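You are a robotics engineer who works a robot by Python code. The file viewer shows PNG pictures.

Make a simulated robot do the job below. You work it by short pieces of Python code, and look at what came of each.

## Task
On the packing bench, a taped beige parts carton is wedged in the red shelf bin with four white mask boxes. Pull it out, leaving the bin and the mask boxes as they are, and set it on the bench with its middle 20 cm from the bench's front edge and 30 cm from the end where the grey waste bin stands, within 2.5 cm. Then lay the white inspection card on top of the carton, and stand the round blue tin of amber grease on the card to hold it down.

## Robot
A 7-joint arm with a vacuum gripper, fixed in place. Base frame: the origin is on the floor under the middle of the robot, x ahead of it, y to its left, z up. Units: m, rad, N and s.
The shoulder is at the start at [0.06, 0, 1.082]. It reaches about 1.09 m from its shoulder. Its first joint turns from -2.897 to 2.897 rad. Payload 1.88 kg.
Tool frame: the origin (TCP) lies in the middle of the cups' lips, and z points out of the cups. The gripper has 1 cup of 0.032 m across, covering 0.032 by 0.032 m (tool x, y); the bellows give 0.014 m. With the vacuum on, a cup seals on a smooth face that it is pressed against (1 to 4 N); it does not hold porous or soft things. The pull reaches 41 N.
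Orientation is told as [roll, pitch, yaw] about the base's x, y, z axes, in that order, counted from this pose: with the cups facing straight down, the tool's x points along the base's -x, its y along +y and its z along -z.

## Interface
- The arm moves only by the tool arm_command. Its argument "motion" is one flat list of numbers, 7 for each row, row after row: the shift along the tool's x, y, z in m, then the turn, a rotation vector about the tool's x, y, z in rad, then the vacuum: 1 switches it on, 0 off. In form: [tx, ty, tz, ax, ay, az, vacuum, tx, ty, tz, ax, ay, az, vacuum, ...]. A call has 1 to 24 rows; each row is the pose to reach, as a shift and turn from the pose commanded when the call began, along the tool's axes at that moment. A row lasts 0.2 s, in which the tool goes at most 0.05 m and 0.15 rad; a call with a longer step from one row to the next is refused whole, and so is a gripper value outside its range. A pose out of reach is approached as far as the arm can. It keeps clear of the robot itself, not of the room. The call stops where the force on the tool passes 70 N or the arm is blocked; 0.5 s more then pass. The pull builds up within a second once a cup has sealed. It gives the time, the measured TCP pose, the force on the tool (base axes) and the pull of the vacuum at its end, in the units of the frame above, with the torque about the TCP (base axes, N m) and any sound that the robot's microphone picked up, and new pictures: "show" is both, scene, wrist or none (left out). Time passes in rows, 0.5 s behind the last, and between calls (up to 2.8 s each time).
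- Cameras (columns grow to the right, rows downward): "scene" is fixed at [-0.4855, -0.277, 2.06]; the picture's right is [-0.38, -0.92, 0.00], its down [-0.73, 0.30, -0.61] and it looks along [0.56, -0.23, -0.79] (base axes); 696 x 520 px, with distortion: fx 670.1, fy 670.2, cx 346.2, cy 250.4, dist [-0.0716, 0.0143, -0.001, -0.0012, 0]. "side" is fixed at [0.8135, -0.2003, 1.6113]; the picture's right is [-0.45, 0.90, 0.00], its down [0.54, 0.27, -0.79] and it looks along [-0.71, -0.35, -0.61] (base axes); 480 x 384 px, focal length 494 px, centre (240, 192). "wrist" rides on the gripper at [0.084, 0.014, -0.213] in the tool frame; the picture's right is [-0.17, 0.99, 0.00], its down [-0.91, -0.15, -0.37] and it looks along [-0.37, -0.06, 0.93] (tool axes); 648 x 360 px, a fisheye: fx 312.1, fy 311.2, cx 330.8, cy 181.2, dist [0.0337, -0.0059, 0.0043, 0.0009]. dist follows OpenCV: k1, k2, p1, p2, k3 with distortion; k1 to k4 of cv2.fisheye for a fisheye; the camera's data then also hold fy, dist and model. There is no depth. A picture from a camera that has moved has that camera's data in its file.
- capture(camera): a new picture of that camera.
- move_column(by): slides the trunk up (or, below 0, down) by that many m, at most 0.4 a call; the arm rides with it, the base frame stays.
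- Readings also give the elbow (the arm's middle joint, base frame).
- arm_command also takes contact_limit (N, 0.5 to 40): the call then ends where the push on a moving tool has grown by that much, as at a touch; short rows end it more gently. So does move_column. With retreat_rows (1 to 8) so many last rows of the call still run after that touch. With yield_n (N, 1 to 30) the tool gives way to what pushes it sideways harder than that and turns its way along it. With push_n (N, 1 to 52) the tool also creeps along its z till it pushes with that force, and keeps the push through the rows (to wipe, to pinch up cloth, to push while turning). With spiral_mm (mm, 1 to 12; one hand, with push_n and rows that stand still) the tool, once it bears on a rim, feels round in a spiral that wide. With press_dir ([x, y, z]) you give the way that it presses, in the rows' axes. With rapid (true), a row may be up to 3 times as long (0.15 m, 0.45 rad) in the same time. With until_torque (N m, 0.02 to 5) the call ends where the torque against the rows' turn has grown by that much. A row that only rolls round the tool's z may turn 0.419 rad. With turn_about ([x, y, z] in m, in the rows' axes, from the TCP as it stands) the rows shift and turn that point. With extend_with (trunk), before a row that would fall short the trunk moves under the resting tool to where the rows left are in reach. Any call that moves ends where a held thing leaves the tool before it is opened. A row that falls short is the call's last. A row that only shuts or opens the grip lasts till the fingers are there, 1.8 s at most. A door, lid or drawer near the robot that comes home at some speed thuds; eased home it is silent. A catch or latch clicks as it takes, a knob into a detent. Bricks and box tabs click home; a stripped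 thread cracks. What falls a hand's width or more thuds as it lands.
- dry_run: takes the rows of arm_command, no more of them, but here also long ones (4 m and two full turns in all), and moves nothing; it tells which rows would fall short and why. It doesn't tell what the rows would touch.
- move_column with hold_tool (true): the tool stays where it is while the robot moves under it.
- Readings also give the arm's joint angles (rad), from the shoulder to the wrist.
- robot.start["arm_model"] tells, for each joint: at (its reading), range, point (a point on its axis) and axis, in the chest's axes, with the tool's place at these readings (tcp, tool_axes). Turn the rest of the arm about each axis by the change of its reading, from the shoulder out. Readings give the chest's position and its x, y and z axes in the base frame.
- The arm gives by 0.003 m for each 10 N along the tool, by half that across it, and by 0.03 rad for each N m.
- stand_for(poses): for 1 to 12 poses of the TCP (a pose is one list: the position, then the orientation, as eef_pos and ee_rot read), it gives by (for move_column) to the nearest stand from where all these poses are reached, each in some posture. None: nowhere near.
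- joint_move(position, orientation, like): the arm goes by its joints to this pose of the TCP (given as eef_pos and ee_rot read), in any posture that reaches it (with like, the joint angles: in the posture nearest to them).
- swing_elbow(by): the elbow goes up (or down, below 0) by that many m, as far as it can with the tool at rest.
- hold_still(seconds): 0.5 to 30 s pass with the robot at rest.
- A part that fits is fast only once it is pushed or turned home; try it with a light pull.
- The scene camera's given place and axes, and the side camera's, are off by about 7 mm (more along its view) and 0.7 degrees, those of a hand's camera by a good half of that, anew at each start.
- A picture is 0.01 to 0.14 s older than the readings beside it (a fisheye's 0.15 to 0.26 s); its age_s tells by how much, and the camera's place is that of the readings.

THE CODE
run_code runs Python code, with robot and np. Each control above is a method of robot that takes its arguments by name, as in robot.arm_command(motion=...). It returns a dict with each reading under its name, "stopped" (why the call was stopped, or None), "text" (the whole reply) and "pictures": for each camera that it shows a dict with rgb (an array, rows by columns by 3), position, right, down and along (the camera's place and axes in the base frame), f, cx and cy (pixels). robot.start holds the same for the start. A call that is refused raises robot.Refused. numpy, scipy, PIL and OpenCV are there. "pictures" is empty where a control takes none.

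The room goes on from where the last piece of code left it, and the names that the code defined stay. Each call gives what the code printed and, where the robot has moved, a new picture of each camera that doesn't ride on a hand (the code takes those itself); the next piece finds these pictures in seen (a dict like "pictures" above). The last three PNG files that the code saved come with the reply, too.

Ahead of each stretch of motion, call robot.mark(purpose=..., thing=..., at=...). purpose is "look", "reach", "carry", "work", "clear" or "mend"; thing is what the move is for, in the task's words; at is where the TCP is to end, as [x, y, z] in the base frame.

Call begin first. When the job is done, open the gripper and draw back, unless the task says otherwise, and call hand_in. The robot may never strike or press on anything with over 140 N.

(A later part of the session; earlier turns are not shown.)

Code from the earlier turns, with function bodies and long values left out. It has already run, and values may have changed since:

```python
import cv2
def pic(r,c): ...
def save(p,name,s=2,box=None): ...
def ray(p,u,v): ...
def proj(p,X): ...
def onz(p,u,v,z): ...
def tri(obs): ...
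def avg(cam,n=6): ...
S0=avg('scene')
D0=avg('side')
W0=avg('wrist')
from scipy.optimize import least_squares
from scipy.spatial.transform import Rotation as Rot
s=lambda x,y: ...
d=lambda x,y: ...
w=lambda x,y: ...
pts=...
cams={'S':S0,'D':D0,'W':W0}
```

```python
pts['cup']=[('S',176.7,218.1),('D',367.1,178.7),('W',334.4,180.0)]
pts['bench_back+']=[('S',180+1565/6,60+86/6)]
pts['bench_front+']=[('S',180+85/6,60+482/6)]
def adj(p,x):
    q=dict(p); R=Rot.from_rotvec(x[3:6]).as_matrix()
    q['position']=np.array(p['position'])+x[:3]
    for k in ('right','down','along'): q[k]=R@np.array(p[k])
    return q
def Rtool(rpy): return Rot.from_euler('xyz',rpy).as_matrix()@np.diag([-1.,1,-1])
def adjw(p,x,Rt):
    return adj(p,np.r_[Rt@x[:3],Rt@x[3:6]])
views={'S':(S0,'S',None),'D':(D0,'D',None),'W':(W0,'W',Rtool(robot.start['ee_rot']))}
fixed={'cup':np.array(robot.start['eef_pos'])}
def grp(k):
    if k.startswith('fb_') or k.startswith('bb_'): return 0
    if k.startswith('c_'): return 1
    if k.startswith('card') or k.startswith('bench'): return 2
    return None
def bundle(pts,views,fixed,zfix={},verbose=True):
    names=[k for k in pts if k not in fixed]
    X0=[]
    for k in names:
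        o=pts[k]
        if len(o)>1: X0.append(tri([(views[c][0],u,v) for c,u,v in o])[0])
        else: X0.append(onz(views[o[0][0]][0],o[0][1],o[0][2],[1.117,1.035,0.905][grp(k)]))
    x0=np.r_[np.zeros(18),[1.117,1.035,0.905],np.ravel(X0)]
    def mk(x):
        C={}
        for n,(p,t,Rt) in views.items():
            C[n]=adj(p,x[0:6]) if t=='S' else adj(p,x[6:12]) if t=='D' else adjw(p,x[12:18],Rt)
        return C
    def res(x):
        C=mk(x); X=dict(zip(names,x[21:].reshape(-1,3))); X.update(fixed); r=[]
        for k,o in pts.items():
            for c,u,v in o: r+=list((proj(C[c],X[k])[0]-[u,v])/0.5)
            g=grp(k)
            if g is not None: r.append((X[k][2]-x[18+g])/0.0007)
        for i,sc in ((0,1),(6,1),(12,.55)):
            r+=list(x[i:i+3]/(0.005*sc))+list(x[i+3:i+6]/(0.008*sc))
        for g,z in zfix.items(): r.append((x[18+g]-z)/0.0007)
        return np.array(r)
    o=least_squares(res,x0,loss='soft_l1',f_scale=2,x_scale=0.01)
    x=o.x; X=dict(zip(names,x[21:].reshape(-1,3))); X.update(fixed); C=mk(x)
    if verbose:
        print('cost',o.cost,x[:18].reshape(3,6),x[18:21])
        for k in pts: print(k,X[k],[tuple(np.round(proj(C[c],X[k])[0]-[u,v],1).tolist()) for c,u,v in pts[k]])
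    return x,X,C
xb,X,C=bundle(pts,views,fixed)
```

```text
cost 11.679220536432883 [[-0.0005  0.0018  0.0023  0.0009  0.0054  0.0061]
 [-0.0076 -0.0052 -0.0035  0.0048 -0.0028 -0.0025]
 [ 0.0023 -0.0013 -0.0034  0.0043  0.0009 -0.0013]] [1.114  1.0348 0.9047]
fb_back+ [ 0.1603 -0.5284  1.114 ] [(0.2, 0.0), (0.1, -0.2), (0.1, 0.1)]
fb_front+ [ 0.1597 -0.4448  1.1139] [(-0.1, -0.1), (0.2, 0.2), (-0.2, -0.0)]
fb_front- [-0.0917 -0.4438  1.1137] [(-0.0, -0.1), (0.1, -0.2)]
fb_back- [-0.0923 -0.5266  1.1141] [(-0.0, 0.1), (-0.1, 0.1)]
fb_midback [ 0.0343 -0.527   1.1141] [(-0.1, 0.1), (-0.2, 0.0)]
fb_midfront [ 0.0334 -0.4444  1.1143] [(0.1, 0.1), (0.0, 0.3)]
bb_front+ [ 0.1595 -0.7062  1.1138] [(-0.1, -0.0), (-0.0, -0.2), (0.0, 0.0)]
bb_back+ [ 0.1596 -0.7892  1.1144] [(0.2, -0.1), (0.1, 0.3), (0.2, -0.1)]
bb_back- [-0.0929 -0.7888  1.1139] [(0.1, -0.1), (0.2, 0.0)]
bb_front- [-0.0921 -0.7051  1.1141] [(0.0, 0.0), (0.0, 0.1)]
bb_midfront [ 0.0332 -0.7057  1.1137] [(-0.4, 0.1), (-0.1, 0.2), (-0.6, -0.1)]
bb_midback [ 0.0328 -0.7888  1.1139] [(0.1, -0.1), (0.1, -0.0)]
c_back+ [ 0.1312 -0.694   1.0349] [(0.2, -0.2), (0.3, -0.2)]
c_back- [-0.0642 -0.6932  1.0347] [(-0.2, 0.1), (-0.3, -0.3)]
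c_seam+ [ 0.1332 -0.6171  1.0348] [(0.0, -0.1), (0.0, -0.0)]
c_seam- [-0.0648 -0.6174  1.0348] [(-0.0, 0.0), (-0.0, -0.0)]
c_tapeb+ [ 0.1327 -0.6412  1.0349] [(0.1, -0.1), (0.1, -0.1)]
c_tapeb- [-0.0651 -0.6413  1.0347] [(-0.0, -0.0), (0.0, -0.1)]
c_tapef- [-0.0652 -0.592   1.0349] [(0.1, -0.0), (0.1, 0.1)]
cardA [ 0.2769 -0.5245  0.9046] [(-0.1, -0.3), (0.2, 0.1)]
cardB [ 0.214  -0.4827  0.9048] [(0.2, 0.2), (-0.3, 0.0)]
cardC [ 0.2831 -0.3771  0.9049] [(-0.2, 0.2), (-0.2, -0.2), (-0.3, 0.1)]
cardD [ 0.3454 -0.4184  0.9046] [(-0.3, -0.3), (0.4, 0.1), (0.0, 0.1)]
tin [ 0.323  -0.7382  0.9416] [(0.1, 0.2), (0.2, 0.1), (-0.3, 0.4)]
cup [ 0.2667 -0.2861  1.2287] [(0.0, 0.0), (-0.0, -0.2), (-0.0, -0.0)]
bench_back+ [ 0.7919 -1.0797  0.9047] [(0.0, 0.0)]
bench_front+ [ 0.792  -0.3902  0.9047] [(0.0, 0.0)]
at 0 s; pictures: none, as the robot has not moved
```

```python
zb=xb[20]
for c,u,v in [('D',180+830/6,240+0),('D',180+365/6,240+860/6),('D',180+592/6,240+435/6),('D',1240/3,183/3),('W',1255/5,0),('W',1485/5,1100/5),('W',200+0,200+672/5),('W',200+500/5,200+660/5),('S',680/2,1035/2),('S',470/2,500/2)]:
    print(c,onz(C[c],u,v,zb))
print('rim',tri([(C['S'],*s(385,1120)[1:]),(C['D'],*d(1415,325)[1:])]),tri([(C['S'],*s(1400,700)[1:]),(C['S'],*s(1400,701)[1:])]) if 0 else '')
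print('rim2',tri([(C['S'],*s(80,425)[1:]),(C['D'],*d(1110,765)[1:]),(C['W'],*w(1015,405)[1:])]))
print('sponge',tri([(C['S'],180+1310/6,60+570/6),(C['W'],261/2,532/2)]))
print('waste rim ray',[onz(C['S'],180+690/6,60+297/6,z) for z in (0.3,0.4,0.5)])

st={'p':np.array(robot.start['eef_pos']),'R':Rtool([0,0,0])}
def Ryaw(y): return Rtool([0,0,y])
def rows_for(poses,vac,p0=None,R0=None):
    p0=st['p'] if p0 is None else p0; R0=st['R'] if R0 is None else R0
    m=[]
    for i,(p,R) in enumerate(poses):
        v=vac[i] if hasattr(vac,'__len__') else vac
        m+=list(R0.T@(np.array(p)-p0))+list(Rot.from_matrix(R0.T@R).as_rotvec())+[v]
    return [float(a) for a in m]
def path(way,rad=0.05,vmax=0.042,acc=0.014):
    # polyline with rounded corners, sampled with a trapezoid speed
    way=[np.array(a,float) for a in way]; P=[way[0]]
    for i in range(1,len(way)-1):
        a,b,c=way[i-1],way[i],way[i+1]
        r=rad[i-1] if hasattr(rad,'__len__') else rad
        la,lc=np.linalg.norm(a-b),np.linalg.norm(c-b)
        r1=min(r,la*(1 if i==1 else .5)); r2=min(r,lc*(1 if i==len(way)-2 else .5))
        q0=b+(a-b)/la*r1; q2=b+(c-b)/lc*r2
        for t in np.linspace(0,1,30): P.append((1-t)**2*q0+2*t*(1-t)*b+t*t*q2)
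    P.append(way[-1]); P=np.array(P)
    S=np.r_[0,np.cumsum(np.linalg.norm(np.diff(P,axis=0),axis=1))]; L=S[-1]
    for n in range(1,200):
        v=np.array([min(vmax,acc*(i+1),acc*(n-i)) for i in range(n)])
        if v.sum()>=L: break
    ss=np.cumsum(v)/v.sum()*L
    return np.stack([np.interp(ss,S,P[:,k]) for k in range(3)],1), ss/L
def show(r):
    print({k:r.get(k) for k in ['stopped','time_s','eef_pos','ee_rot','ft_force','ft_torque','pull','joint angles','elbow']}, [ (k,r[k]) for k in r if 'sound' in k.lower()])
Pp,fr=path([st['p'],[0.034,-0.617,1.21],[0.034,-0.617,1.10]],rad=0.09)
print(Pp)
R_meas=Rtool(robot.start['ee_rot'])
m=rows_for([(p,Ryaw(0)) for p in Pp],0)
print(robot.dry_run(motion=m)['text'])
m2=rows_for([(p,Ryaw(0)) for p in [[0.034,-0.617,1.21],[0.034,-0.617,1.03],[0.034,-0.617,1.28],[0.25,-0.6,1.28],[0.492,-0.59,1.28],[0.492,-0.59,1.03],[0.492,-0.59,1.1],[0.28,-0.45,1.1],[0.28,-0.45,0.9],[0.28,-0.45,1.1],[0.323,-0.738,1.1],[0.323,-0.738,0.94]]],0)
print(robot.dry_run(motion=m2)['text'])
```

```text
D [ 0.0635 -0.3892  0.9047]
D [ 0.4242 -0.3902  0.9047]
D [ 0.272  -0.3906  0.9047]
D [-0.9643 -0.392   0.9047]
W [ 0.0496 -0.3904  0.9047]
W [ 0.4681 -0.3915  0.9047]
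W [ 0.794  -0.747   0.9047]
W [ 0.7968 -0.4578  0.9047]
S [-0.1892 -0.3872  0.9047]
S [ 0.4219 -0.3871  0.9047]
rim (array([-0.1075, -0.4306,  1.0807]), [0.0025, 0.0025]) 
rim2 (array([ 0.1734, -0.4304,  1.0808]), [0.0014, 0.0008, 0.0009])
sponge (array([ 0.53  , -0.8273,  0.9279]), [0.0011, 0.0011])
waste rim ray [array([ 1.4791, -0.8636,  0.3   ]), array([ 1.3676, -0.8302,  0.4   ]), array([ 1.2561, -0.7968,  0.5   ])]
[[ 0.259  -0.2971  1.2281]
 [ 0.2436 -0.319   1.2268]
 [ 0.2205 -0.3519  1.225 ]
 [ 0.1973 -0.3847  1.2231]
 [ 0.1742 -0.4176  1.2213]
 [ 0.1511 -0.4505  1.2194]
 [ 0.128  -0.4834  1.2176]
 [ 0.1049 -0.5162  1.2157]
 [ 0.0817 -0.5491  1.2137]
 [ 0.0594 -0.5809  1.204 ]
 [ 0.0422 -0.6054  1.1779]
 [ 0.0347 -0.6159  1.1402]
 [ 0.034  -0.617   1.1134]
 [ 0.034  -0.617   1.1   ]]
every row is in reach
would fall short: row 3, 4, 5, 6, 7, 11, 12 (row 3: joint 6 at its end (1 is at the shoulder); short by 0.021 m and 0.0 rad; no clear posture reaches the last pose from here; it does with the tool turned by [-0.262, 0.0, 0.0] rad about the base axes; with extend_with the robot looks for a place from which the rows are in reach)
at 0 s; pictures: scene, side
```

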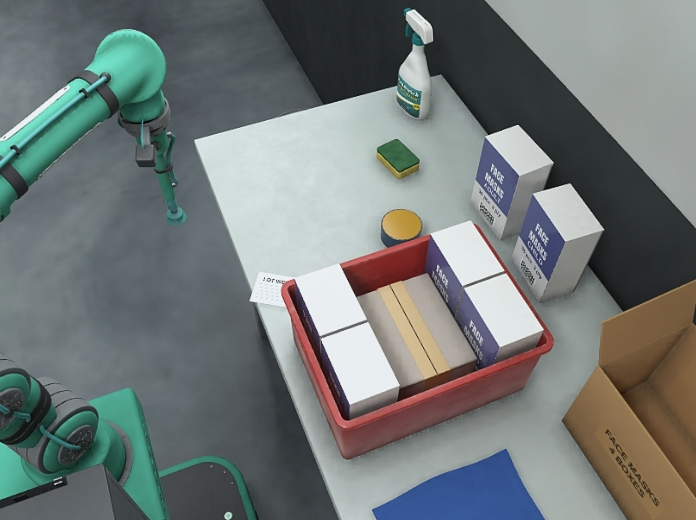

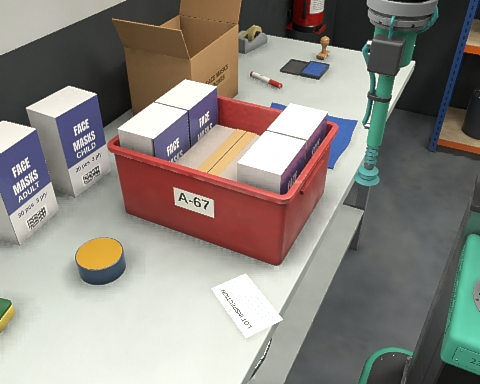

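```python
AM=robot.start['arm_model']; q0=np.array(AM['at']); lim=np.array(AM['range'])
def fk(q,chest=np.array([-0.0014,0.0006,1.0807]),allp=False):
    R=np.eye(3);t=np.zeros(3);J=[]
    for i in range(7):
        a=np.array(AM['axis'][i]);p=np.array(AM['point'][i]);J.append(R@p+t+chest)
        Ri=Rot.from_rotvec(a/np.linalg.norm(a)*(q[i]-q0[i])).as_matrix()
        t=t+R@(p-Ri@p);R=R@Ri
    P=R@np.array(AM['tcp'])+t+chest; RR=R@np.array(AM['tool_axes']).T
    return (P,RR,np.array(J)) if allp else (P,RR)
def ik(p,R,qi,dz=0):
    ch=np.array([-0.0014,0.0006,1.0807+dz])
    def r(q):
        P,RR=fk(q,ch); return np.r_[P-p,0.3*Rot.from_matrix(RR@R.T).as_rotvec(),0.001*(q-qi)]
    o=least_squares(r,np.clip(qi,lim[:,0]+1e-4,lim[:,1]-1e-4),bounds=(lim[:,0],lim[:,1]))
    return o.x,np.linalg.norm(o.fun[:6])
print(fk(q0,allp=True))
key=[[0.034,-0.617,1.21],[0.034,-0.617,1.03],[0.034,-0.617,1.26],[0.25,-0.6,1.26],[0.492,-0.59,1.15],[0.492,-0.59,1.03],[0.492,-0.59,1.1],[0.28,-0.45,1.1],[0.28,-0.45,0.9],[0.323,-0.738,1.1],[0.323,-0.738,0.94]]
for dz in (0,0.06,-0.1):
    q=q0.copy(); print(dz)
    for p in key:
        q,e=ik(np.array(p),Ryaw(0),q,dz); print(p,np.round(q,2),round(e,4))
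print(robot.stand_for(poses=[list(p)+[0,0,0] for p in key]))
for p in key: print(p,robot.stand_for(poses=[list(p)+[0,0,0]])['text'])
```

```text
(array([ 0.2653, -0.2856,  1.2277]), array([[-1.    ,  0.    , -0.0002],
       [ 0.    ,  1.    ,  0.    ],
       [ 0.0002,  0.    , -1.    ]]), array([[ 0.0588,  0.0006,  0.9083],
       [ 0.0588,  0.0006,  1.0813],
       [ 0.0373,  0.0304,  1.2761],
       [ 0.0427,  0.023 ,  1.478 ],
       [ 0.1133, -0.0748,  1.5227],
       [ 0.2653, -0.2856,  1.5337],
       [ 0.2653, -0.2856,  1.4637]]))
0
[0.034, -0.617, 1.21] [ 1.61  0.65 -0.12  0.81 -0.82  2.26 -2.43] 0.0
[0.034, -0.617, 1.03] [ 1.61  0.46  0.18  1.19 -0.46  1.57 -2.07] 0.0
[0.034, -0.617, 1.26] [ 1.61  0.84 -0.19  0.43 -1.3   2.86 -2.91] 0.0018
[0.25, -0.6, 1.26] [ 1.26  0.87 -0.2   0.39 -1.3   2.86 -2.56] 0.0086
[0.492, -0.59, 1.15] [ 0.94  1.09 -0.2   0.3  -0.92  2.42 -1.86] 0.0278
[0.492, -0.59, 1.03] [ 0.94  1.04  0.23  0.03 -0.85  2.31 -1.79] 0.0
[0.492, -0.59, 1.1] [ 0.94  1.15 -0.2   0.3  -0.89  2.37 -1.83] 0.0119
[0.28, -0.45, 1.1] [ 1.11  0.13  0.17  1.51 -0.47  1.6  -1.59] 0.0
[0.28, -0.45, 0.9] [ 1.11  0.18  0.42  1.65 -0.28  1.04 -1.39] 0.0
[0.323, -0.738, 1.1] [ 1.23  1.16 -0.2   0.3  -0.78  2.2  -2.01] 0.0462
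[0.323, -0.738, 0.94] [ 1.23  1.36 -0.2   0.3  -0.67  2.02 -1.9 ] 0.0117
0.06
[0.034, -0.617, 1.21] [ 1.61  0.56 -0.04  1.01 -0.64  1.96 -2.25] 0.0
[0.034, -0.617, 1.03] [ 1.61  0.49  0.2   1.27 -0.4   1.4  -2.01] 0.0
[0.034, -0.617, 1.26] [ 1.61  0.62 -0.09  0.84 -0.78  2.21 -2.39] 0.0
[0.25, -0.6, 1.26] [ 1.26  0.68 -0.1   0.75 -0.82  2.27 -2.08] 0.0
[0.492, -0.59, 1.15] [ 0.94  1.16 -0.2   0.3  -0.88  2.36 -1.82] 0.0089
[0.492, -0.59, 1.03] [ 0.94  0.88  0.25  0.49 -0.58  1.84 -1.52] 0.0
[0.492, -0.59, 1.1] [ 0.94  1.02  0.01  0.4  -0.73  2.12 -1.67] 0.0
[0.28, -0.45, 1.1] [ 1.11  0.04  0.41  1.47 -0.41  1.44 -1.53] 0.0
[0.28, -0.45, 0.9] [ 1.11  0.15  0.66  1.53 -0.25  0.93 -1.36] 0.0
[0.323, -0.738, 1.1] [ 1.23  1.24 -0.2   0.3  -0.74  2.15 -1.97] 0.0307
[0.323, -0.738, 0.94] [ 1.23  1.44 -0.2   0.3  -0.63  1.94 -1.86] 0.0045
-0.1
[0.034, -0.617, 1.21] [ 1.61  0.78 -0.2   0.44 -1.3   2.86 -2.91] 0.0271
[0.034, -0.617, 1.03] [ 1.61  0.33  0.52  0.65 -0.67  2.01 -2.28] 0.0
[0.034, -0.617, 1.26] [ 1.61  0.72 -0.2   0.43 -1.3   2.86 -2.91] 0.0539
[0.25, -0.6, 1.26] [ 1.26  0.75 -0.2   0.4  -1.3   2.86 -2.56] 0.0599
[0.492, -0.59, 1.15] [ 0.94  0.97 -0.2   0.3  -0.97  2.48 -1.91] 0.0657
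[0.492, -0.59, 1.03] [ 0.94  1.11 -0.2   0.3  -0.91  2.4  -1.85] 0.0212
[0.492, -0.59, 1.1] [ 0.94  1.03 -0.2   0.3  -0.95  2.46 -1.89] 0.0458
[0.28, -0.45, 1.1] [ 1.11  0.16  0.09  1.29 -0.63  1.94 -1.74] 0.0
[0.28, -0.45, 0.9] [ 1.11  0.09  0.37  1.57 -0.37  1.32 -1.48] 0.0
[0.323, -0.738, 1.1] [ 1.23  1.05 -0.2   0.3  -0.82  2.28 -2.05] 0.0784
[0.323, -0.738, 0.94] [ 1.23  1.24 -0.2   0.3  -0.74  2.15 -1.97] 0.0307
{'stopped': None, 'text': 'by: None', 'by': None, 'pictures': {}}
[0.034, -0.617, 1.21] by: None
[0.034, -0.617, 1.03] by: 0.0
[0.034, -0.617, 1.26] by: None
[0.25, -0.6, 1.26] by: None
[0.492, -0.59, 1.15] by: None
[0.492, -0.59, 1.03] by: None
[0.492, -0.59, 1.1] by: None
[0.28, -0.45, 1.1] by: 0.0
[0.28, -0.45, 0.9] by: 0.0
[0.323, -0.738, 1.1] by: None
[0.323, -0.738, 0.94] by: None
at 0 s; pictures: scene, side
```

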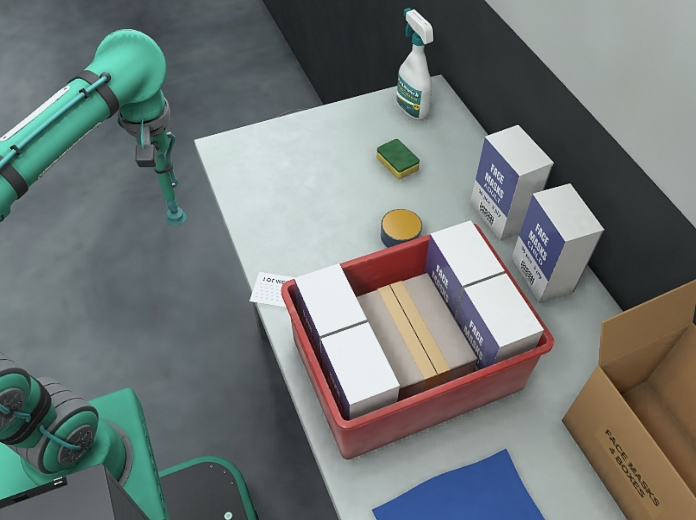

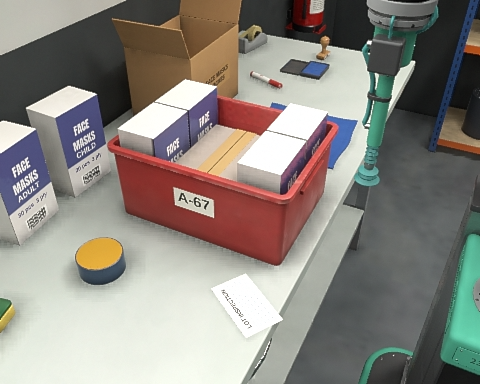

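```python
robot.mark(purpose="reach",thing="taped beige parts carton",at=[0.034,-0.617,1.035])
r=robot.move_column(by=0.065); print(r['text'])
st['p']=np.array(r['eef_pos'])
def lean(th,az,yaw=0):
    # tool z leans outward (toward azimuth az) by th
    ax=np.array([np.sin(az),-np.cos(az),0.]); return Rot.from_rotvec(ax*th).as_matrix()@Ryaw(yaw)
print(lean(0.1,-1.23)[:,2])
route=[[0.034,-0.617,1.21],[0.034,-0.617,1.03],[0.034,-0.617,1.27],[0.2,-0.6,1.265],[0.29,-0.59,1.24],[0.35,-0.59,1.2],[0.42,-0.59,1.13],[0.492,-0.59,1.07],[0.492,-0.59,1.02],[0.492,-0.59,1.09],[0.28,-0.45,1.1],[0.28,-0.45,0.9],[0.28,-0.45,1.1]]
poses=[(p,Ryaw(0)) for p in route]+[([0.323,-0.738,0.99],lean(0.1,-1.23)),([0.323,-0.738,0.935],lean(0.1,-1.23))]
print(robot.dry_run(motion=rows_for(poses,0))['text'])
```

```text
time_s: 1.4
eef_pos: [0.2665, -0.287, 1.2928]
ee_rot: [0.0, 0.001, -0.001]
ft_force: [0.6, 0.5, 0.0]
ft_torque: [-0.02, 0.0, -0.01]
pull: 0.0
joint angles: [0.948, -0.183, 0.031, 1.676, -0.651, 1.979, -1.597]
elbow: [0.042, 0.0181, 1.5416]
trunk travel left (down, up): [-0.59, 0.0]
chest position: [0.0001, -0.0011, 1.1454]
chest axes: [[1.0, 0.0, 0.0002], [0.0, 1.0, 0.0], [-0.0002, 0.0, 1.0]]
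[ 0.0334 -0.0941 -0.995 ]
every row is in reach
at 1 s; pictures: scene, side
```

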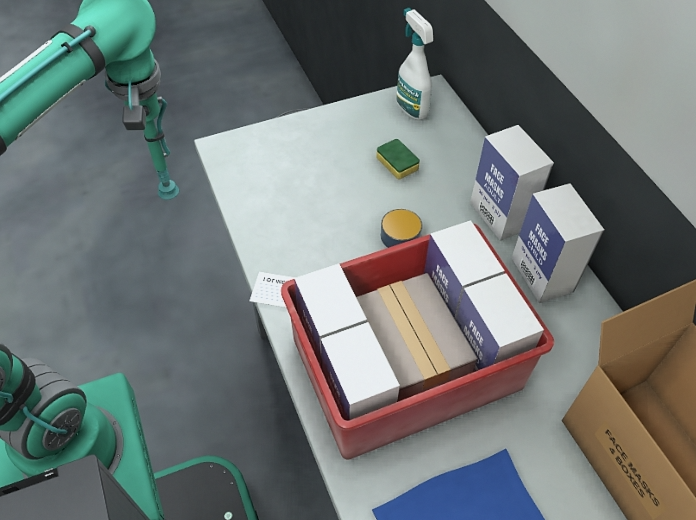

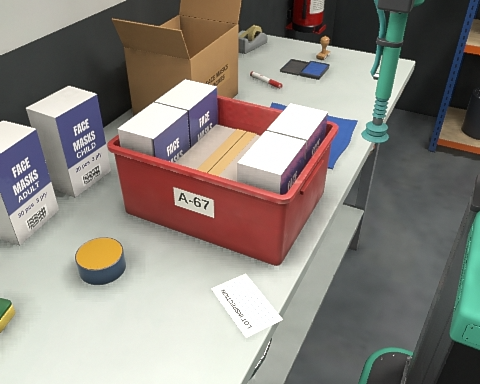

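```python
st['p']=np.array([0.2667,-0.2865,1.2935]); st['R']=Ryaw(0)
def go(poses,vac,**kw):
    r=robot.arm_command(motion=rows_for(poses,vac),**kw)
    if r['stopped'] is None and 'contact_limit' not in kw:
        st['p']=np.array(poses[-1][0],float); st['R']=poses[-1][1]
    print(r['text']); return r
Pp,fr=path([st['p'],[0.034,-0.617,1.19],[0.034,-0.617,1.06]],rad=0.09)
print(len(Pp),Pp[6:])
robot.mark(purpose="reach",thing="taped beige parts carton",at=[0.034,-0.617,1.035])
r=go([(p,Ryaw(0)) for p in Pp],0)
W1=avg('wrist',3); R1=Rtool(r['ee_rot']); p1=np.array(r['eef_pos'])
save(W1,'w.png',2.4)
```

```text
15 [[ 0.1322 -0.4776  1.2337]
 [ 0.1098 -0.5094  1.2237]
 [ 0.0873 -0.5413  1.2137]
 [ 0.0656 -0.5721  1.2002]
 [ 0.0476 -0.5977  1.1753]
 [ 0.037  -0.6127  1.1399]
 [ 0.034  -0.617   1.1002]
 [ 0.034  -0.617   1.0734]
 [ 0.034  -0.617   1.06  ]]
time_s: 5.5
eef_pos: [0.0339, -0.6156, 1.06]
ee_rot: [0.0, 0.001, -0.001]
ft_force: [-0.7, -0.9, -0.1]
ft_torque: [-0.01, -0.01, 0.01]
pull: 0.0
joint angles: [1.613, 0.469, 0.178, 1.258, -0.422, 1.464, -2.035]
elbow: [0.0486, -0.2409, 1.456]
joints allow a turn about the tool's z of: [5.061, -0.873]
trunk travel left (down, up): [-0.59, 0.0]
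chest position: [-0.0003, -0.0007, 1.144]
chest axes: [[1.0, 0.0, 0.0005], [0.0, 1.0, 0.0009], [-0.0005, -0.0009, 1.0]]
at 6 s; pictures: scene, side, w.png
```

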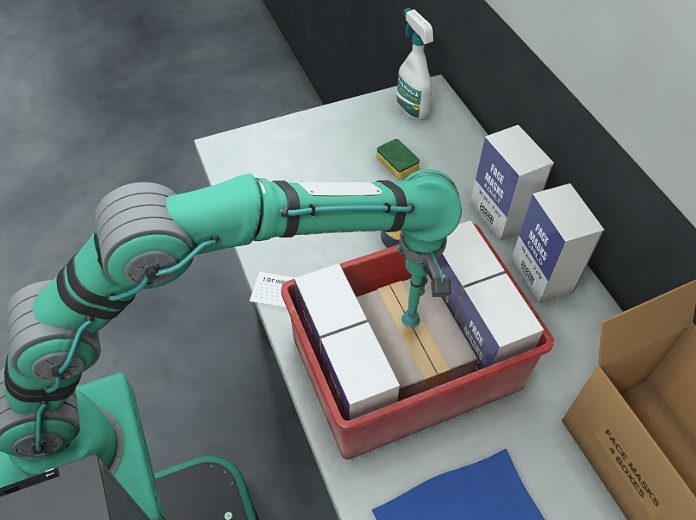

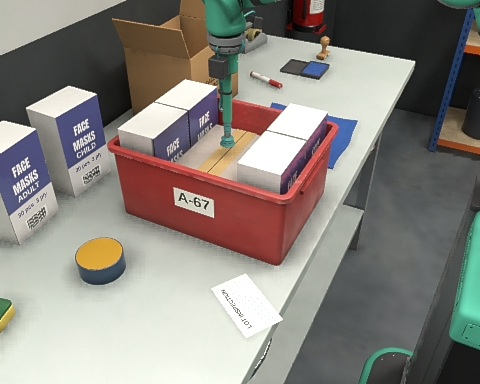

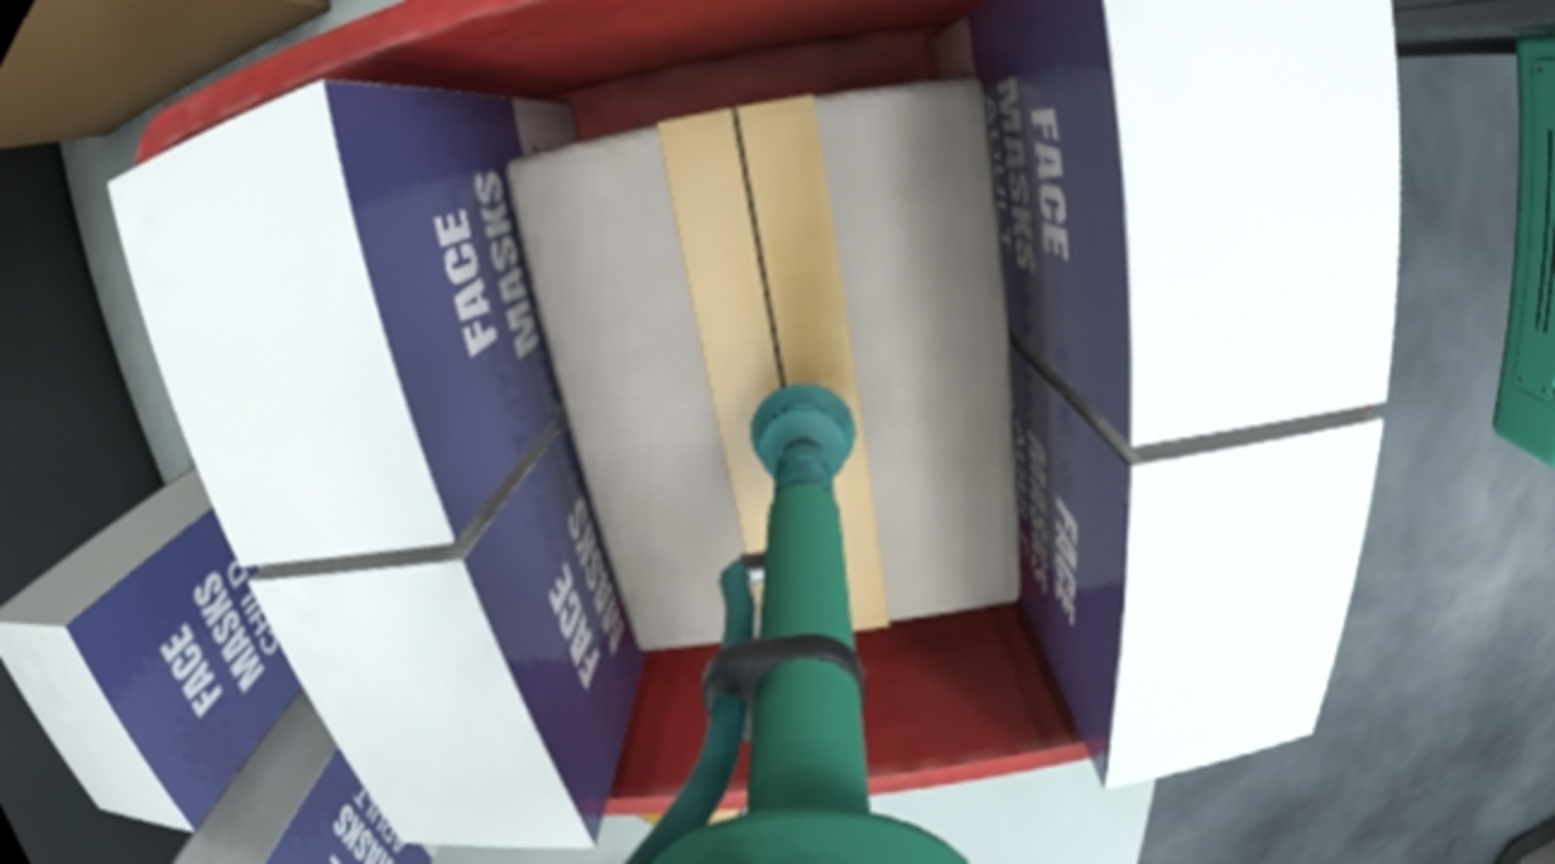

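```python
v1=lambda x,y:('W1',x/2.4,y/2.4)
views['W1']=(W1,'W',R1)
pts['c_back-'].append(v1(507,165)); pts['c_back+'].append(v1(640,651))
pts['c_front-']=[v1(980,78)]; pts['c_front+']=[v1(1020,601)]
pts['c_seam-'].append(v1(735,110)); pts['c_tapeb-'].append(v1(657,123)); pts['c_tapef-'].append(v1(814,95))
pts['bb_front-'].append(v1(326,82)); pts['bb_back-'].append(v1(108,184)); pts['bb_front+'].append(v1(593,849)); pts['bb_midfront'].append(v1(459,551))
pts['fb_back+'].append(v1(1106,788)); pts['fb_front+'].append(v1(1313,734)); pts['fb_midback'].append(v1(1133,455)); pts['fb_midfront'].append(v1(1385,410))
pts['cup1']=[v1(802.6,432)]; fixed['cup1']=p1
xb,X,C=bundle(pts,views,fixed)
cc=np.mean([X[k] for k in ['c_back-','c_back+','c_front-','c_front+']],0); print(cc)
```

```text
cost 22.469539923857496 [[-0.0023  0.0038  0.0099 -0.0018  0.0088  0.0061]
 [-0.0046 -0.0031 -0.0012  0.0028 -0.0032 -0.0006]
 [ 0.0013 -0.001  -0.0031  0.0079  0.0043 -0.0017]] [1.1135 1.0337 0.9018]
fb_back+ [ 0.1596 -0.5302  1.1132] [(-0.1, 0.3), (0.4, -0.1), (0.2, -0.3), (-0.3, 0.5)]
fb_front+ [ 0.1596 -0.4464  1.1135] [(-0.2, -0.4), (0.2, 0.2), (-0.3, 0.1), (-0.0, -0.3)]
fb_front- [-0.0937 -0.4457  1.1132] [(0.0, -0.2), (0.2, -0.2)]
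fb_back- [-0.0942 -0.5292  1.1136] [(0.0, 0.0), (-0.0, 0.1)]
fb_midback [ 0.0327 -0.5299  1.1133] [(0.2, 0.3), (-0.3, -0.0), (0.1, 0.1)]
fb_midfront [ 0.0326 -0.4464  1.1137] [(0.1, -0.2), (-0.1, 0.3), (0.1, -0.1)]
bb_front+ [ 0.1593 -0.7104  1.1134] [(0.2, -0.2), (-0.3, -0.3), (-0.4, 0.2), (0.4, -0.4)]
bb_back+ [ 0.1594 -0.7936  1.1139] [(0.2, -0.1), (0.0, 0.4), (0.2, -0.1)]
bb_back- [-0.0942 -0.7939  1.1135] [(0.0, -0.4), (-0.1, 0.2), (0.1, -0.2)]
bb_front- [-0.0937 -0.7088  1.1135] [(-0.3, 0.1), (0.1, 0.3), (-0.2, -0.0)]
bb_midfront [ 0.0324 -0.7095  1.1134] [(-0.4, 0.1), (-0.2, 0.2), (-0.6, 0.1), (0.0, -0.1)]
bb_midback [ 0.0319 -0.7934  1.1134] [(0.1, -0.1), (0.1, 0.0)]
c_back+ [ 0.1304 -0.6985  1.0336] [(0.5, -0.2), (0.1, -0.2), (0.2, 0.1)]
c_back- [-0.0659 -0.6978  1.0336] [(-0.1, -0.0), (-0.5, -0.3), (0.1, -0.1)]
c_seam+ [ 0.1325 -0.6204  1.0337] [(-0.0, -0.1), (-0.0, -0.1)]
c_seam- [-0.067  -0.6202  1.0338] [(-0.3, 0.3), (0.3, -0.1), (-0.2, 0.1)]
c_tapeb+ [ 0.132  -0.6447  1.0337] [(0.1, -0.1), (0.1, -0.1)]
c_tapeb- [-0.0677 -0.6452  1.0336] [(0.3, 0.2), (0.1, -0.3), (0.1, 0.2)]
c_tapef- [-0.0675 -0.5949  1.0339] [(-0.0, 0.2), (0.4, 0.0), (-0.1, 0.1)]
cardA [ 0.2766 -0.5275  0.9017] [(-0.1, -0.3), (0.2, 0.1)]
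cardB [ 0.2133 -0.4855  0.9019] [(0.2, 0.2), (-0.2, -0.0)]
cardC [ 0.2827 -0.379   0.902 ] [(-0.3, 0.2), (-0.1, -0.2), (-0.3, 0.1)]
cardD [ 0.3454 -0.4205  0.9017] [(-0.3, -0.4), (0.6, 0.2), (0.0, 0.2)]
tin [ 0.3233 -0.7427  0.9393] [(0.1, 0.2), (0.2, 0.2), (-0.3, 0.4)]
cup [ 0.2667 -0.2861  1.2287] [(-0.1, 0.0), (0.1, -0.2), (0.5, -0.1)]
bench_back+ [ 0.7953 -1.0867  0.9018] [(-0.0, 0.0)]
bench_front+ [ 0.7934 -0.392   0.9018] [(0.0, 0.0)]
c_front- [-0.0664 -0.5416  1.0337] [(0.0, 0.0)]
c_front+ [ 0.1307 -0.5417  1.0337] [(0.0, -0.0)]
cup1 [ 0.0339 -0.6156  1.06  ] [(-0.8, 0.1)]
[ 0.0322 -0.6199  1.0337]
at 6 s; pictures: none, as the robot has not moved
```

```python
robot.mark(purpose="reach",thing="taped beige parts carton",at=[0.032,-0.619,1.031])
Pp=[[0.0328,-0.6195,1.048],[0.0325,-0.6205,1.040]]+[[0.0325,-0.6205,z] for z in np.arange(1.037,1.0205,-0.003)]
r=go([(p,Ryaw(0)) for p in Pp],1,contact_limit=3.0)
```

```text
time_s: 7.4
eef_pos: [0.0325, -0.6178, 1.0361]
ee_rot: [0.002, 0.0, -0.001]
ft_force: [0.8, -0.7, 0.4]
ft_torque: [-0.02, -0.02, 0.0]
pull: 40.3
joint angles: [1.614, 0.489, 0.199, 1.264, -0.401, 1.412, -2.018]
elbow: [0.0503, -0.2531, 1.4479]
joints allow a turn about the tool's z of: [5.061, -0.873]
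trunk travel left (down, up): [-0.588, 0.002]
chest position: [0.0, -0.001, 1.1445]
chest axes: [[1.0, 0.0, 0.0006], [0.0, 1.0, -0.0002], [-0.0006, 0.0002, 1.0]]
stopped in row 5: the force on the tool changed by as much as was asked; the commanded pose now lies on the row's line, as far along as the tool got
at 7 s; pictures: scene, side
```

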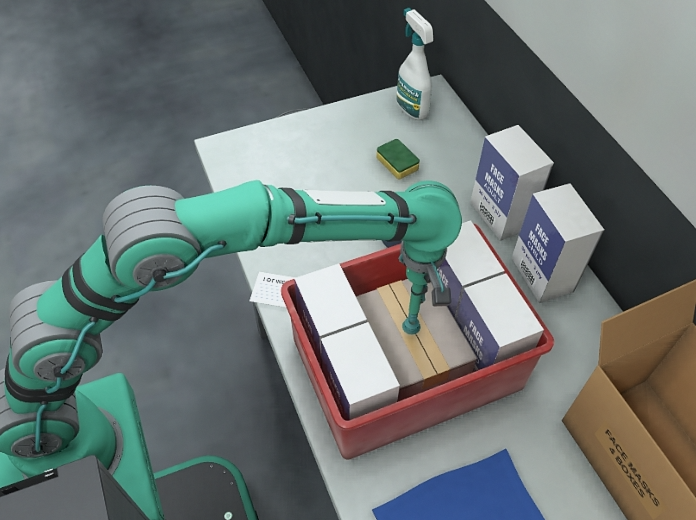

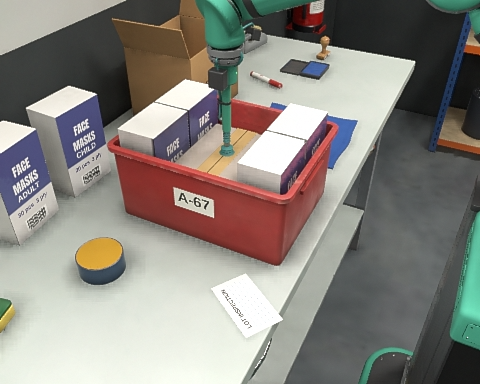

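```python
st['p']=np.array([0.0325,-0.6205,1.036]); grip_z=1.036
robot.mark(purpose="work",thing="taped beige parts carton",at=[0.0325,-0.619,1.08])
zs=1.036+np.cumsum([0.002,0.004,0.006,0.008,0.009,0.008,0.005,0.002])
r=go([([0.0325,-0.6205,z],Ryaw(0)) for z in zs],1)
W2=avg('wrist',2); save(W2,'w.png',2.4)
```

```text
time_s: 9.9
eef_pos: [0.0328, -0.6192, 1.083]
ee_rot: [0.002, 0.0, -0.001]
ft_force: [-0.5, -0.6, -3.5]
ft_torque: [0.02, 0.02, -0.02]
pull: 40.1
joint angles: [1.614, 0.489, 0.148, 1.213, -0.45, 1.539, -2.066]
elbow: [0.0473, -0.2438, 1.4575]
joints allow a turn about the tool's z of: [5.061, -0.873]
trunk travel left (down, up): [-0.588, 0.002]
chest position: [0.0, -0.0011, 1.1446]
chest axes: [[1.0, 0.0, 0.0006], [0.0, 1.0, -0.0002], [-0.0006, 0.0002, 1.0]]
at 10 s; pictures: scene, side, w.png
```

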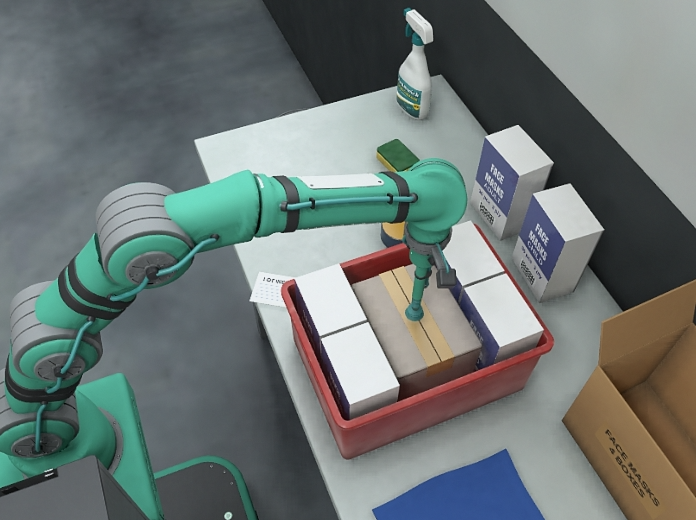

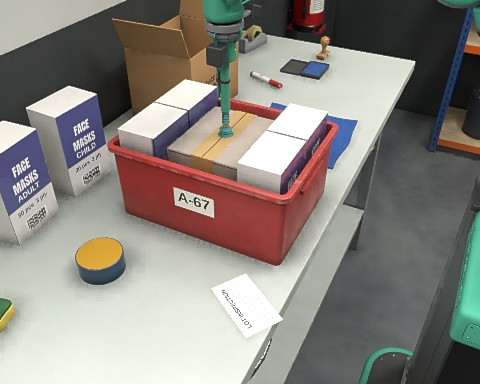

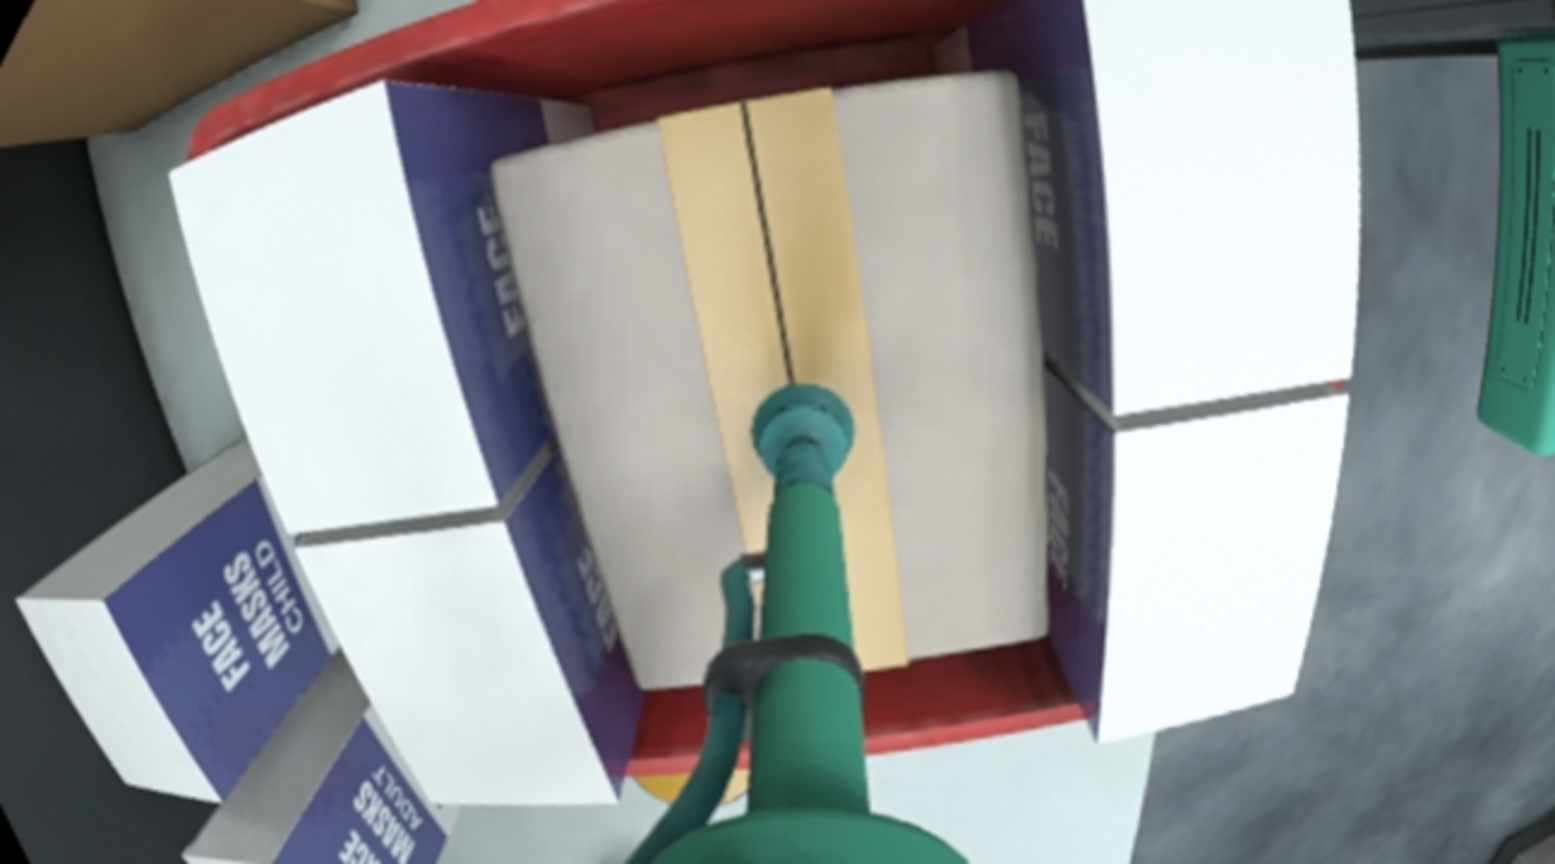

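```python
st['p']=np.array([0.0325,-0.6205,1.084])
Pa,_=path([st['p'],[0.0325,-0.6205,1.278],[0.30,-0.585,1.262],[0.4935,-0.5915,1.10],[0.4935,-0.5915,1.055]],rad=[0.025,0.05,0.03],vmax=0.03,acc=0.008)
print(len(Pa)); print(Pa)
m=rows_for([(p,Ryaw(0)) for p in Pa],1)
if len(Pa)<=24: print(robot.dry_run(motion=m)['text'])
```

```text
28
[[ 0.0325 -0.6205  1.0919]
 [ 0.0325 -0.6205  1.1076]
 [ 0.0325 -0.6205  1.1313]
 [ 0.0325 -0.6205  1.1608]
 [ 0.0325 -0.6205  1.1903]
 [ 0.0325 -0.6205  1.2199]
 [ 0.0325 -0.6205  1.2494]
 [ 0.0437 -0.619   1.2746]
 [ 0.0727 -0.6152  1.2756]
 [ 0.1019 -0.6113  1.2738]
 [ 0.1311 -0.6074  1.2721]
 [ 0.1604 -0.6035  1.2704]
 [ 0.1896 -0.5997  1.2686]
 [ 0.2188 -0.5958  1.2669]
 [ 0.2481 -0.5919  1.2651]
 [ 0.2771 -0.5885  1.2611]
 [ 0.3049 -0.5866  1.2514]
 [ 0.3302 -0.5861  1.2363]
 [ 0.353  -0.5868  1.2176]
 [ 0.3757 -0.5875  1.1986]
 [ 0.3983 -0.5883  1.1797]
 [ 0.421  -0.5891  1.1607]
 [ 0.4436 -0.5898  1.1418]
 [ 0.4663 -0.5906  1.1228]
 [ 0.4859 -0.5912  1.101 ]
 [ 0.493  -0.5915  1.0786]
 [ 0.4935 -0.5915  1.0629]
 [ 0.4935 -0.5915  1.055 ]]
at 10 s; pictures: none, as the robot has not moved
```

```python
Pa,_=path([st['p'],[0.0325,-0.6205,1.282],[0.30,-0.585,1.262],[0.4935,-0.5915,1.10],[0.4935,-0.5915,1.055]],rad=[0.025,0.05,0.03],vmax=0.037,acc=0.009)
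print(len(Pa)); print(Pa[4:10])
poses=[(p,Ryaw(0)) for p in Pa]
t=robot.dry_run(motion=rows_for(poses,1))['text']; print(t)
if t.startswith('every row') and len(Pa)<=24:
    robot.mark(purpose="carry",thing="taped beige parts carton",at=[0.4935,-0.590,1.033])
    r=go(poses,1)
    W3=avg('wrist',3); R3=Rtool(r['ee_rot']); p3=np.array(r['eef_pos']); save(W3,'w.png',2.4)
```

```text
24
[[ 0.0325 -0.6205  1.2072]
 [ 0.0325 -0.6205  1.243 ]
 [ 0.0403 -0.6195  1.2766]
 [ 0.0751 -0.6149  1.2788]
 [ 0.1105 -0.6101  1.2762]
 [ 0.146  -0.6054  1.2735]]
every row is in reach
time_s: 15.1
eef_pos: [0.493, -0.5896, 1.053]
ee_rot: [0.0, 0.0, -0.001]
ft_force: [-0.2, 0.3, -4.0]
ft_torque: [0.04, 0.0, -0.03]
pull: 40.3
joint angles: [0.939, 0.955, 0.031, 0.625, -0.586, 1.855, -1.527]
elbow: [0.2692, -0.2815, 1.3362]
joints allow a turn about the tool's z of: [4.538, -1.396]
trunk travel left (down, up): [-0.588, 0.002]
chest position: [0.0001, -0.0011, 1.1446]
chest axes: [[1.0, 0.0, 0.0004], [0.0, 1.0, -0.0002], [-0.0004, 0.0002, 1.0]]
at 15 s; pictures: scene, side, w.png
```

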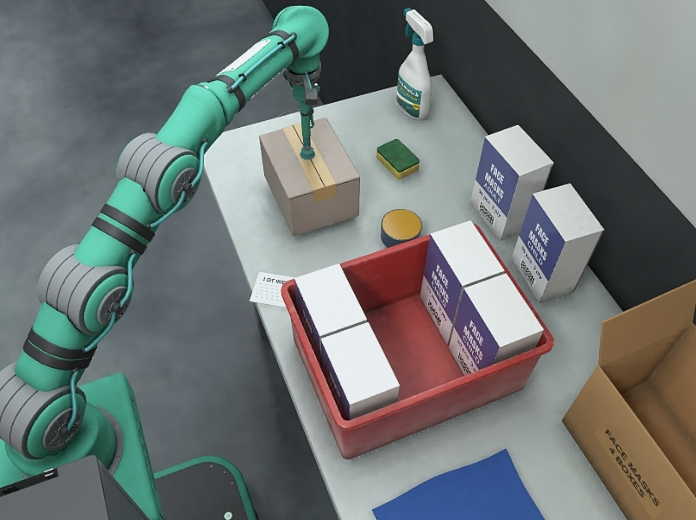

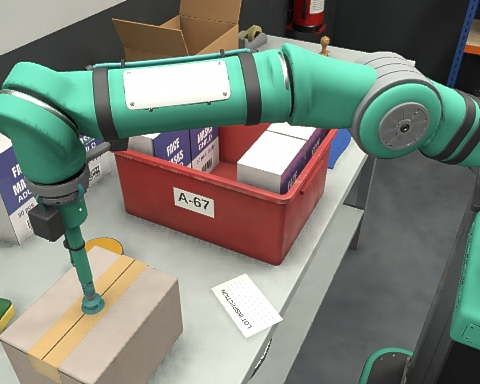

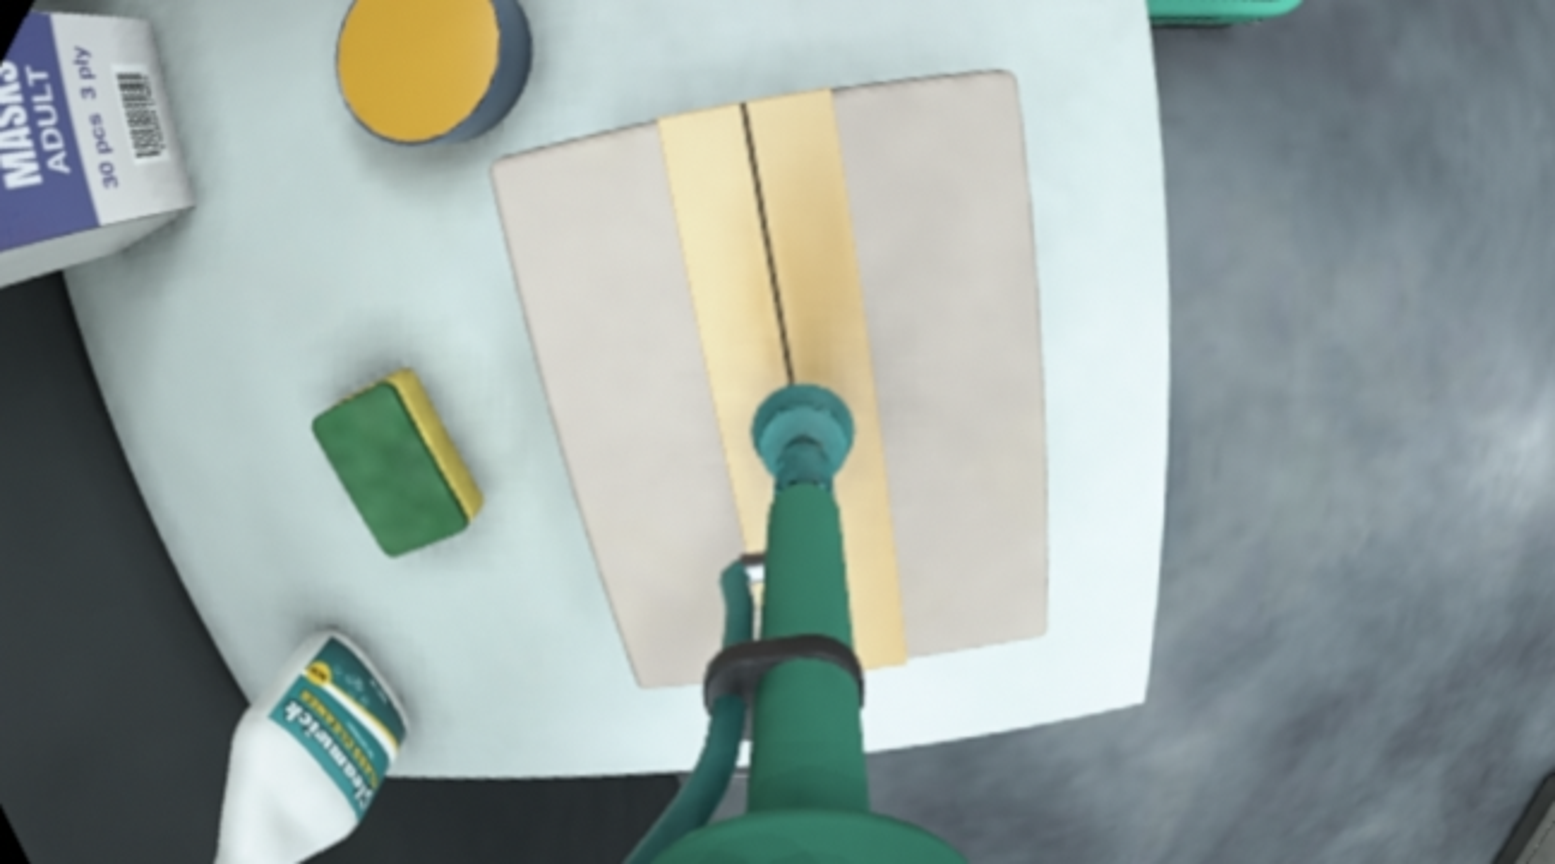

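```python
v3=lambda x,y:('W3',x/2.4,y/2.4)
views['W3']=(W3,'W',R3)
pts['bench_front+'].append(v3(1144,703))
xb,X,C=bundle(pts,views,fixed,zfix={1:1.036},verbose=False)
print(xb[:18].reshape(3,6),xb[18:21]); zb=xb[20]
for k in ['bench_front+','tin','cardA','cardB','cardC','cardD']: print(k,X[k],[tuple(np.round(proj(C[c],X[k])[0]-[u,v],1).tolist()) for c,u,v in pts[k]])
for u,v in [(1147,0),(1169,300),(1160,580),(1144,703),(900,748),(600,776),(420,777)]: print(onz(C['W3'],u/2.4,v/2.4,zb))
cs=[onz(C['W3'],u/2.4,v/2.4,p3[2]) for u,v in [(491,161),(1016,69),(1048,633),(640,688)]]; print(cs,np.mean(cs,0))
save(W3,'a.png',8,(120,0,240,80))
```

```text
[[-0.0034  0.0064  0.0091 -0.0039  0.0074  0.0048]
 [-0.0033 -0.0033 -0.0013  0.0013 -0.0018 -0.0022]
 [ 0.002  -0.0007 -0.0044  0.0087  0.0037 -0.0013]] [1.1148 1.0355 0.9025]
bench_front+ [ 0.7957 -0.3947  0.9023] [(0.3, -0.4), (0.3, -0.1)]
tin [ 0.3229 -0.7432  0.9408] [(0.0, 0.3), (0.2, 0.1), (-0.3, 0.4)]
cardA [ 0.2762 -0.5281  0.9024] [(-0.1, -0.2), (0.2, 0.0)]
cardB [ 0.2129 -0.4859  0.9026] [(0.1, 0.3), (-0.2, -0.0)]
cardC [ 0.2827 -0.3795  0.9027] [(-0.3, 0.2), (-0.2, -0.1), (-0.4, 0.3)]
cardD [ 0.3454 -0.4211  0.9024] [(-0.4, -0.4), (0.5, 0.2), (-0.0, 0.3)]
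[ 0.3505 -0.3928  0.9025]
[ 0.509  -0.3939  0.9025]
[ 0.6889 -0.3936  0.9025]
[ 0.7956 -0.3954  0.9025]
[ 0.7955 -0.572   0.9025]
[ 0.7966 -0.7898  0.9025]
[ 0.7962 -0.9479  0.9025]
[array([ 0.3919, -0.6693,  1.053 ]), array([ 0.3925, -0.5126,  1.053 ]), array([ 0.589 , -0.5133,  1.053 ]), array([ 0.5893, -0.6707,  1.053 ])] [ 0.4907 -0.5914  1.053 ]
at 15 s; pictures: a.png
```

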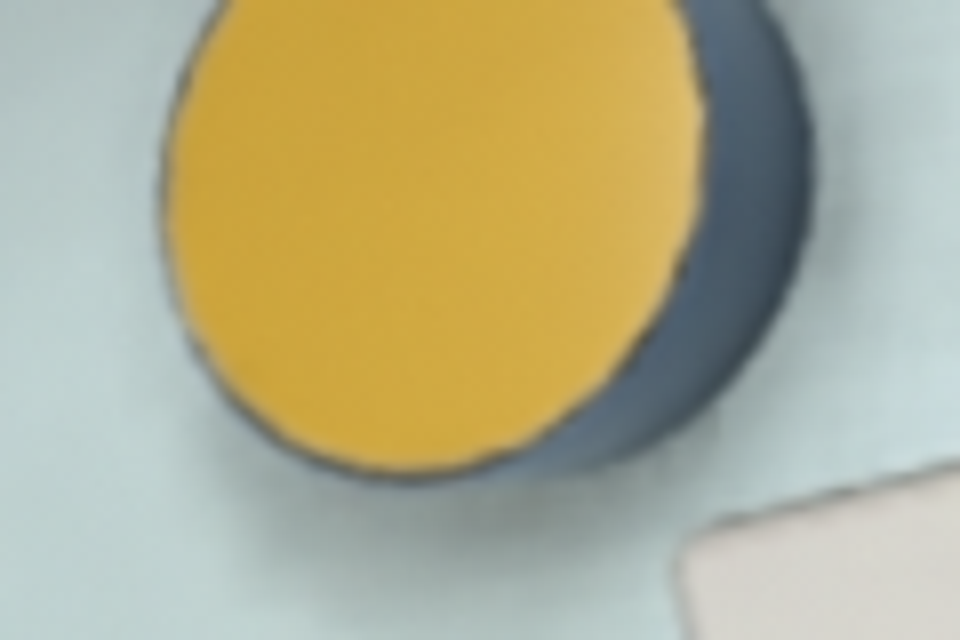

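```python
robot.mark(purpose="carry",thing="taped beige parts carton",at=[0.497,-0.5915,1.031])
Pp=[[0.496,-0.5928,1.049],[0.4972,-0.5935,1.043]]+[[0.4972,-0.5935,z] for z in np.arange(1.040,1.0205,-0.003)]
r=go([(p,Ryaw(0)) for p in Pp],1,contact_limit=4.0)
```

```text
time_s: 17.3
eef_pos: [0.4975, -0.594, 1.0319]
ee_rot: [0.0, 0.001, -0.001]
ft_force: [-0.2, -0.2, -1.7]
ft_torque: [0.0, 0.02, 0.0]
pull: 40.6
joint angles: [0.935, 0.972, 0.051, 0.625, -0.565, 1.806, -1.499]
elbow: [0.2718, -0.2823, 1.3233]
joints allow a turn about the tool's z of: [4.538, -1.396]
trunk travel left (down, up): [-0.588, 0.002]
chest position: [0.0, -0.001, 1.1446]
chest axes: [[1.0, 0.0, 0.0005], [0.0, 1.0, -0.0002], [-0.0005, 0.0002, 1.0]]
stopped in row 8: the force on the tool changed by as much as was asked; the commanded pose now lies on the row's line, as far along as the tool got
at 17 s; pictures: scene, side
```

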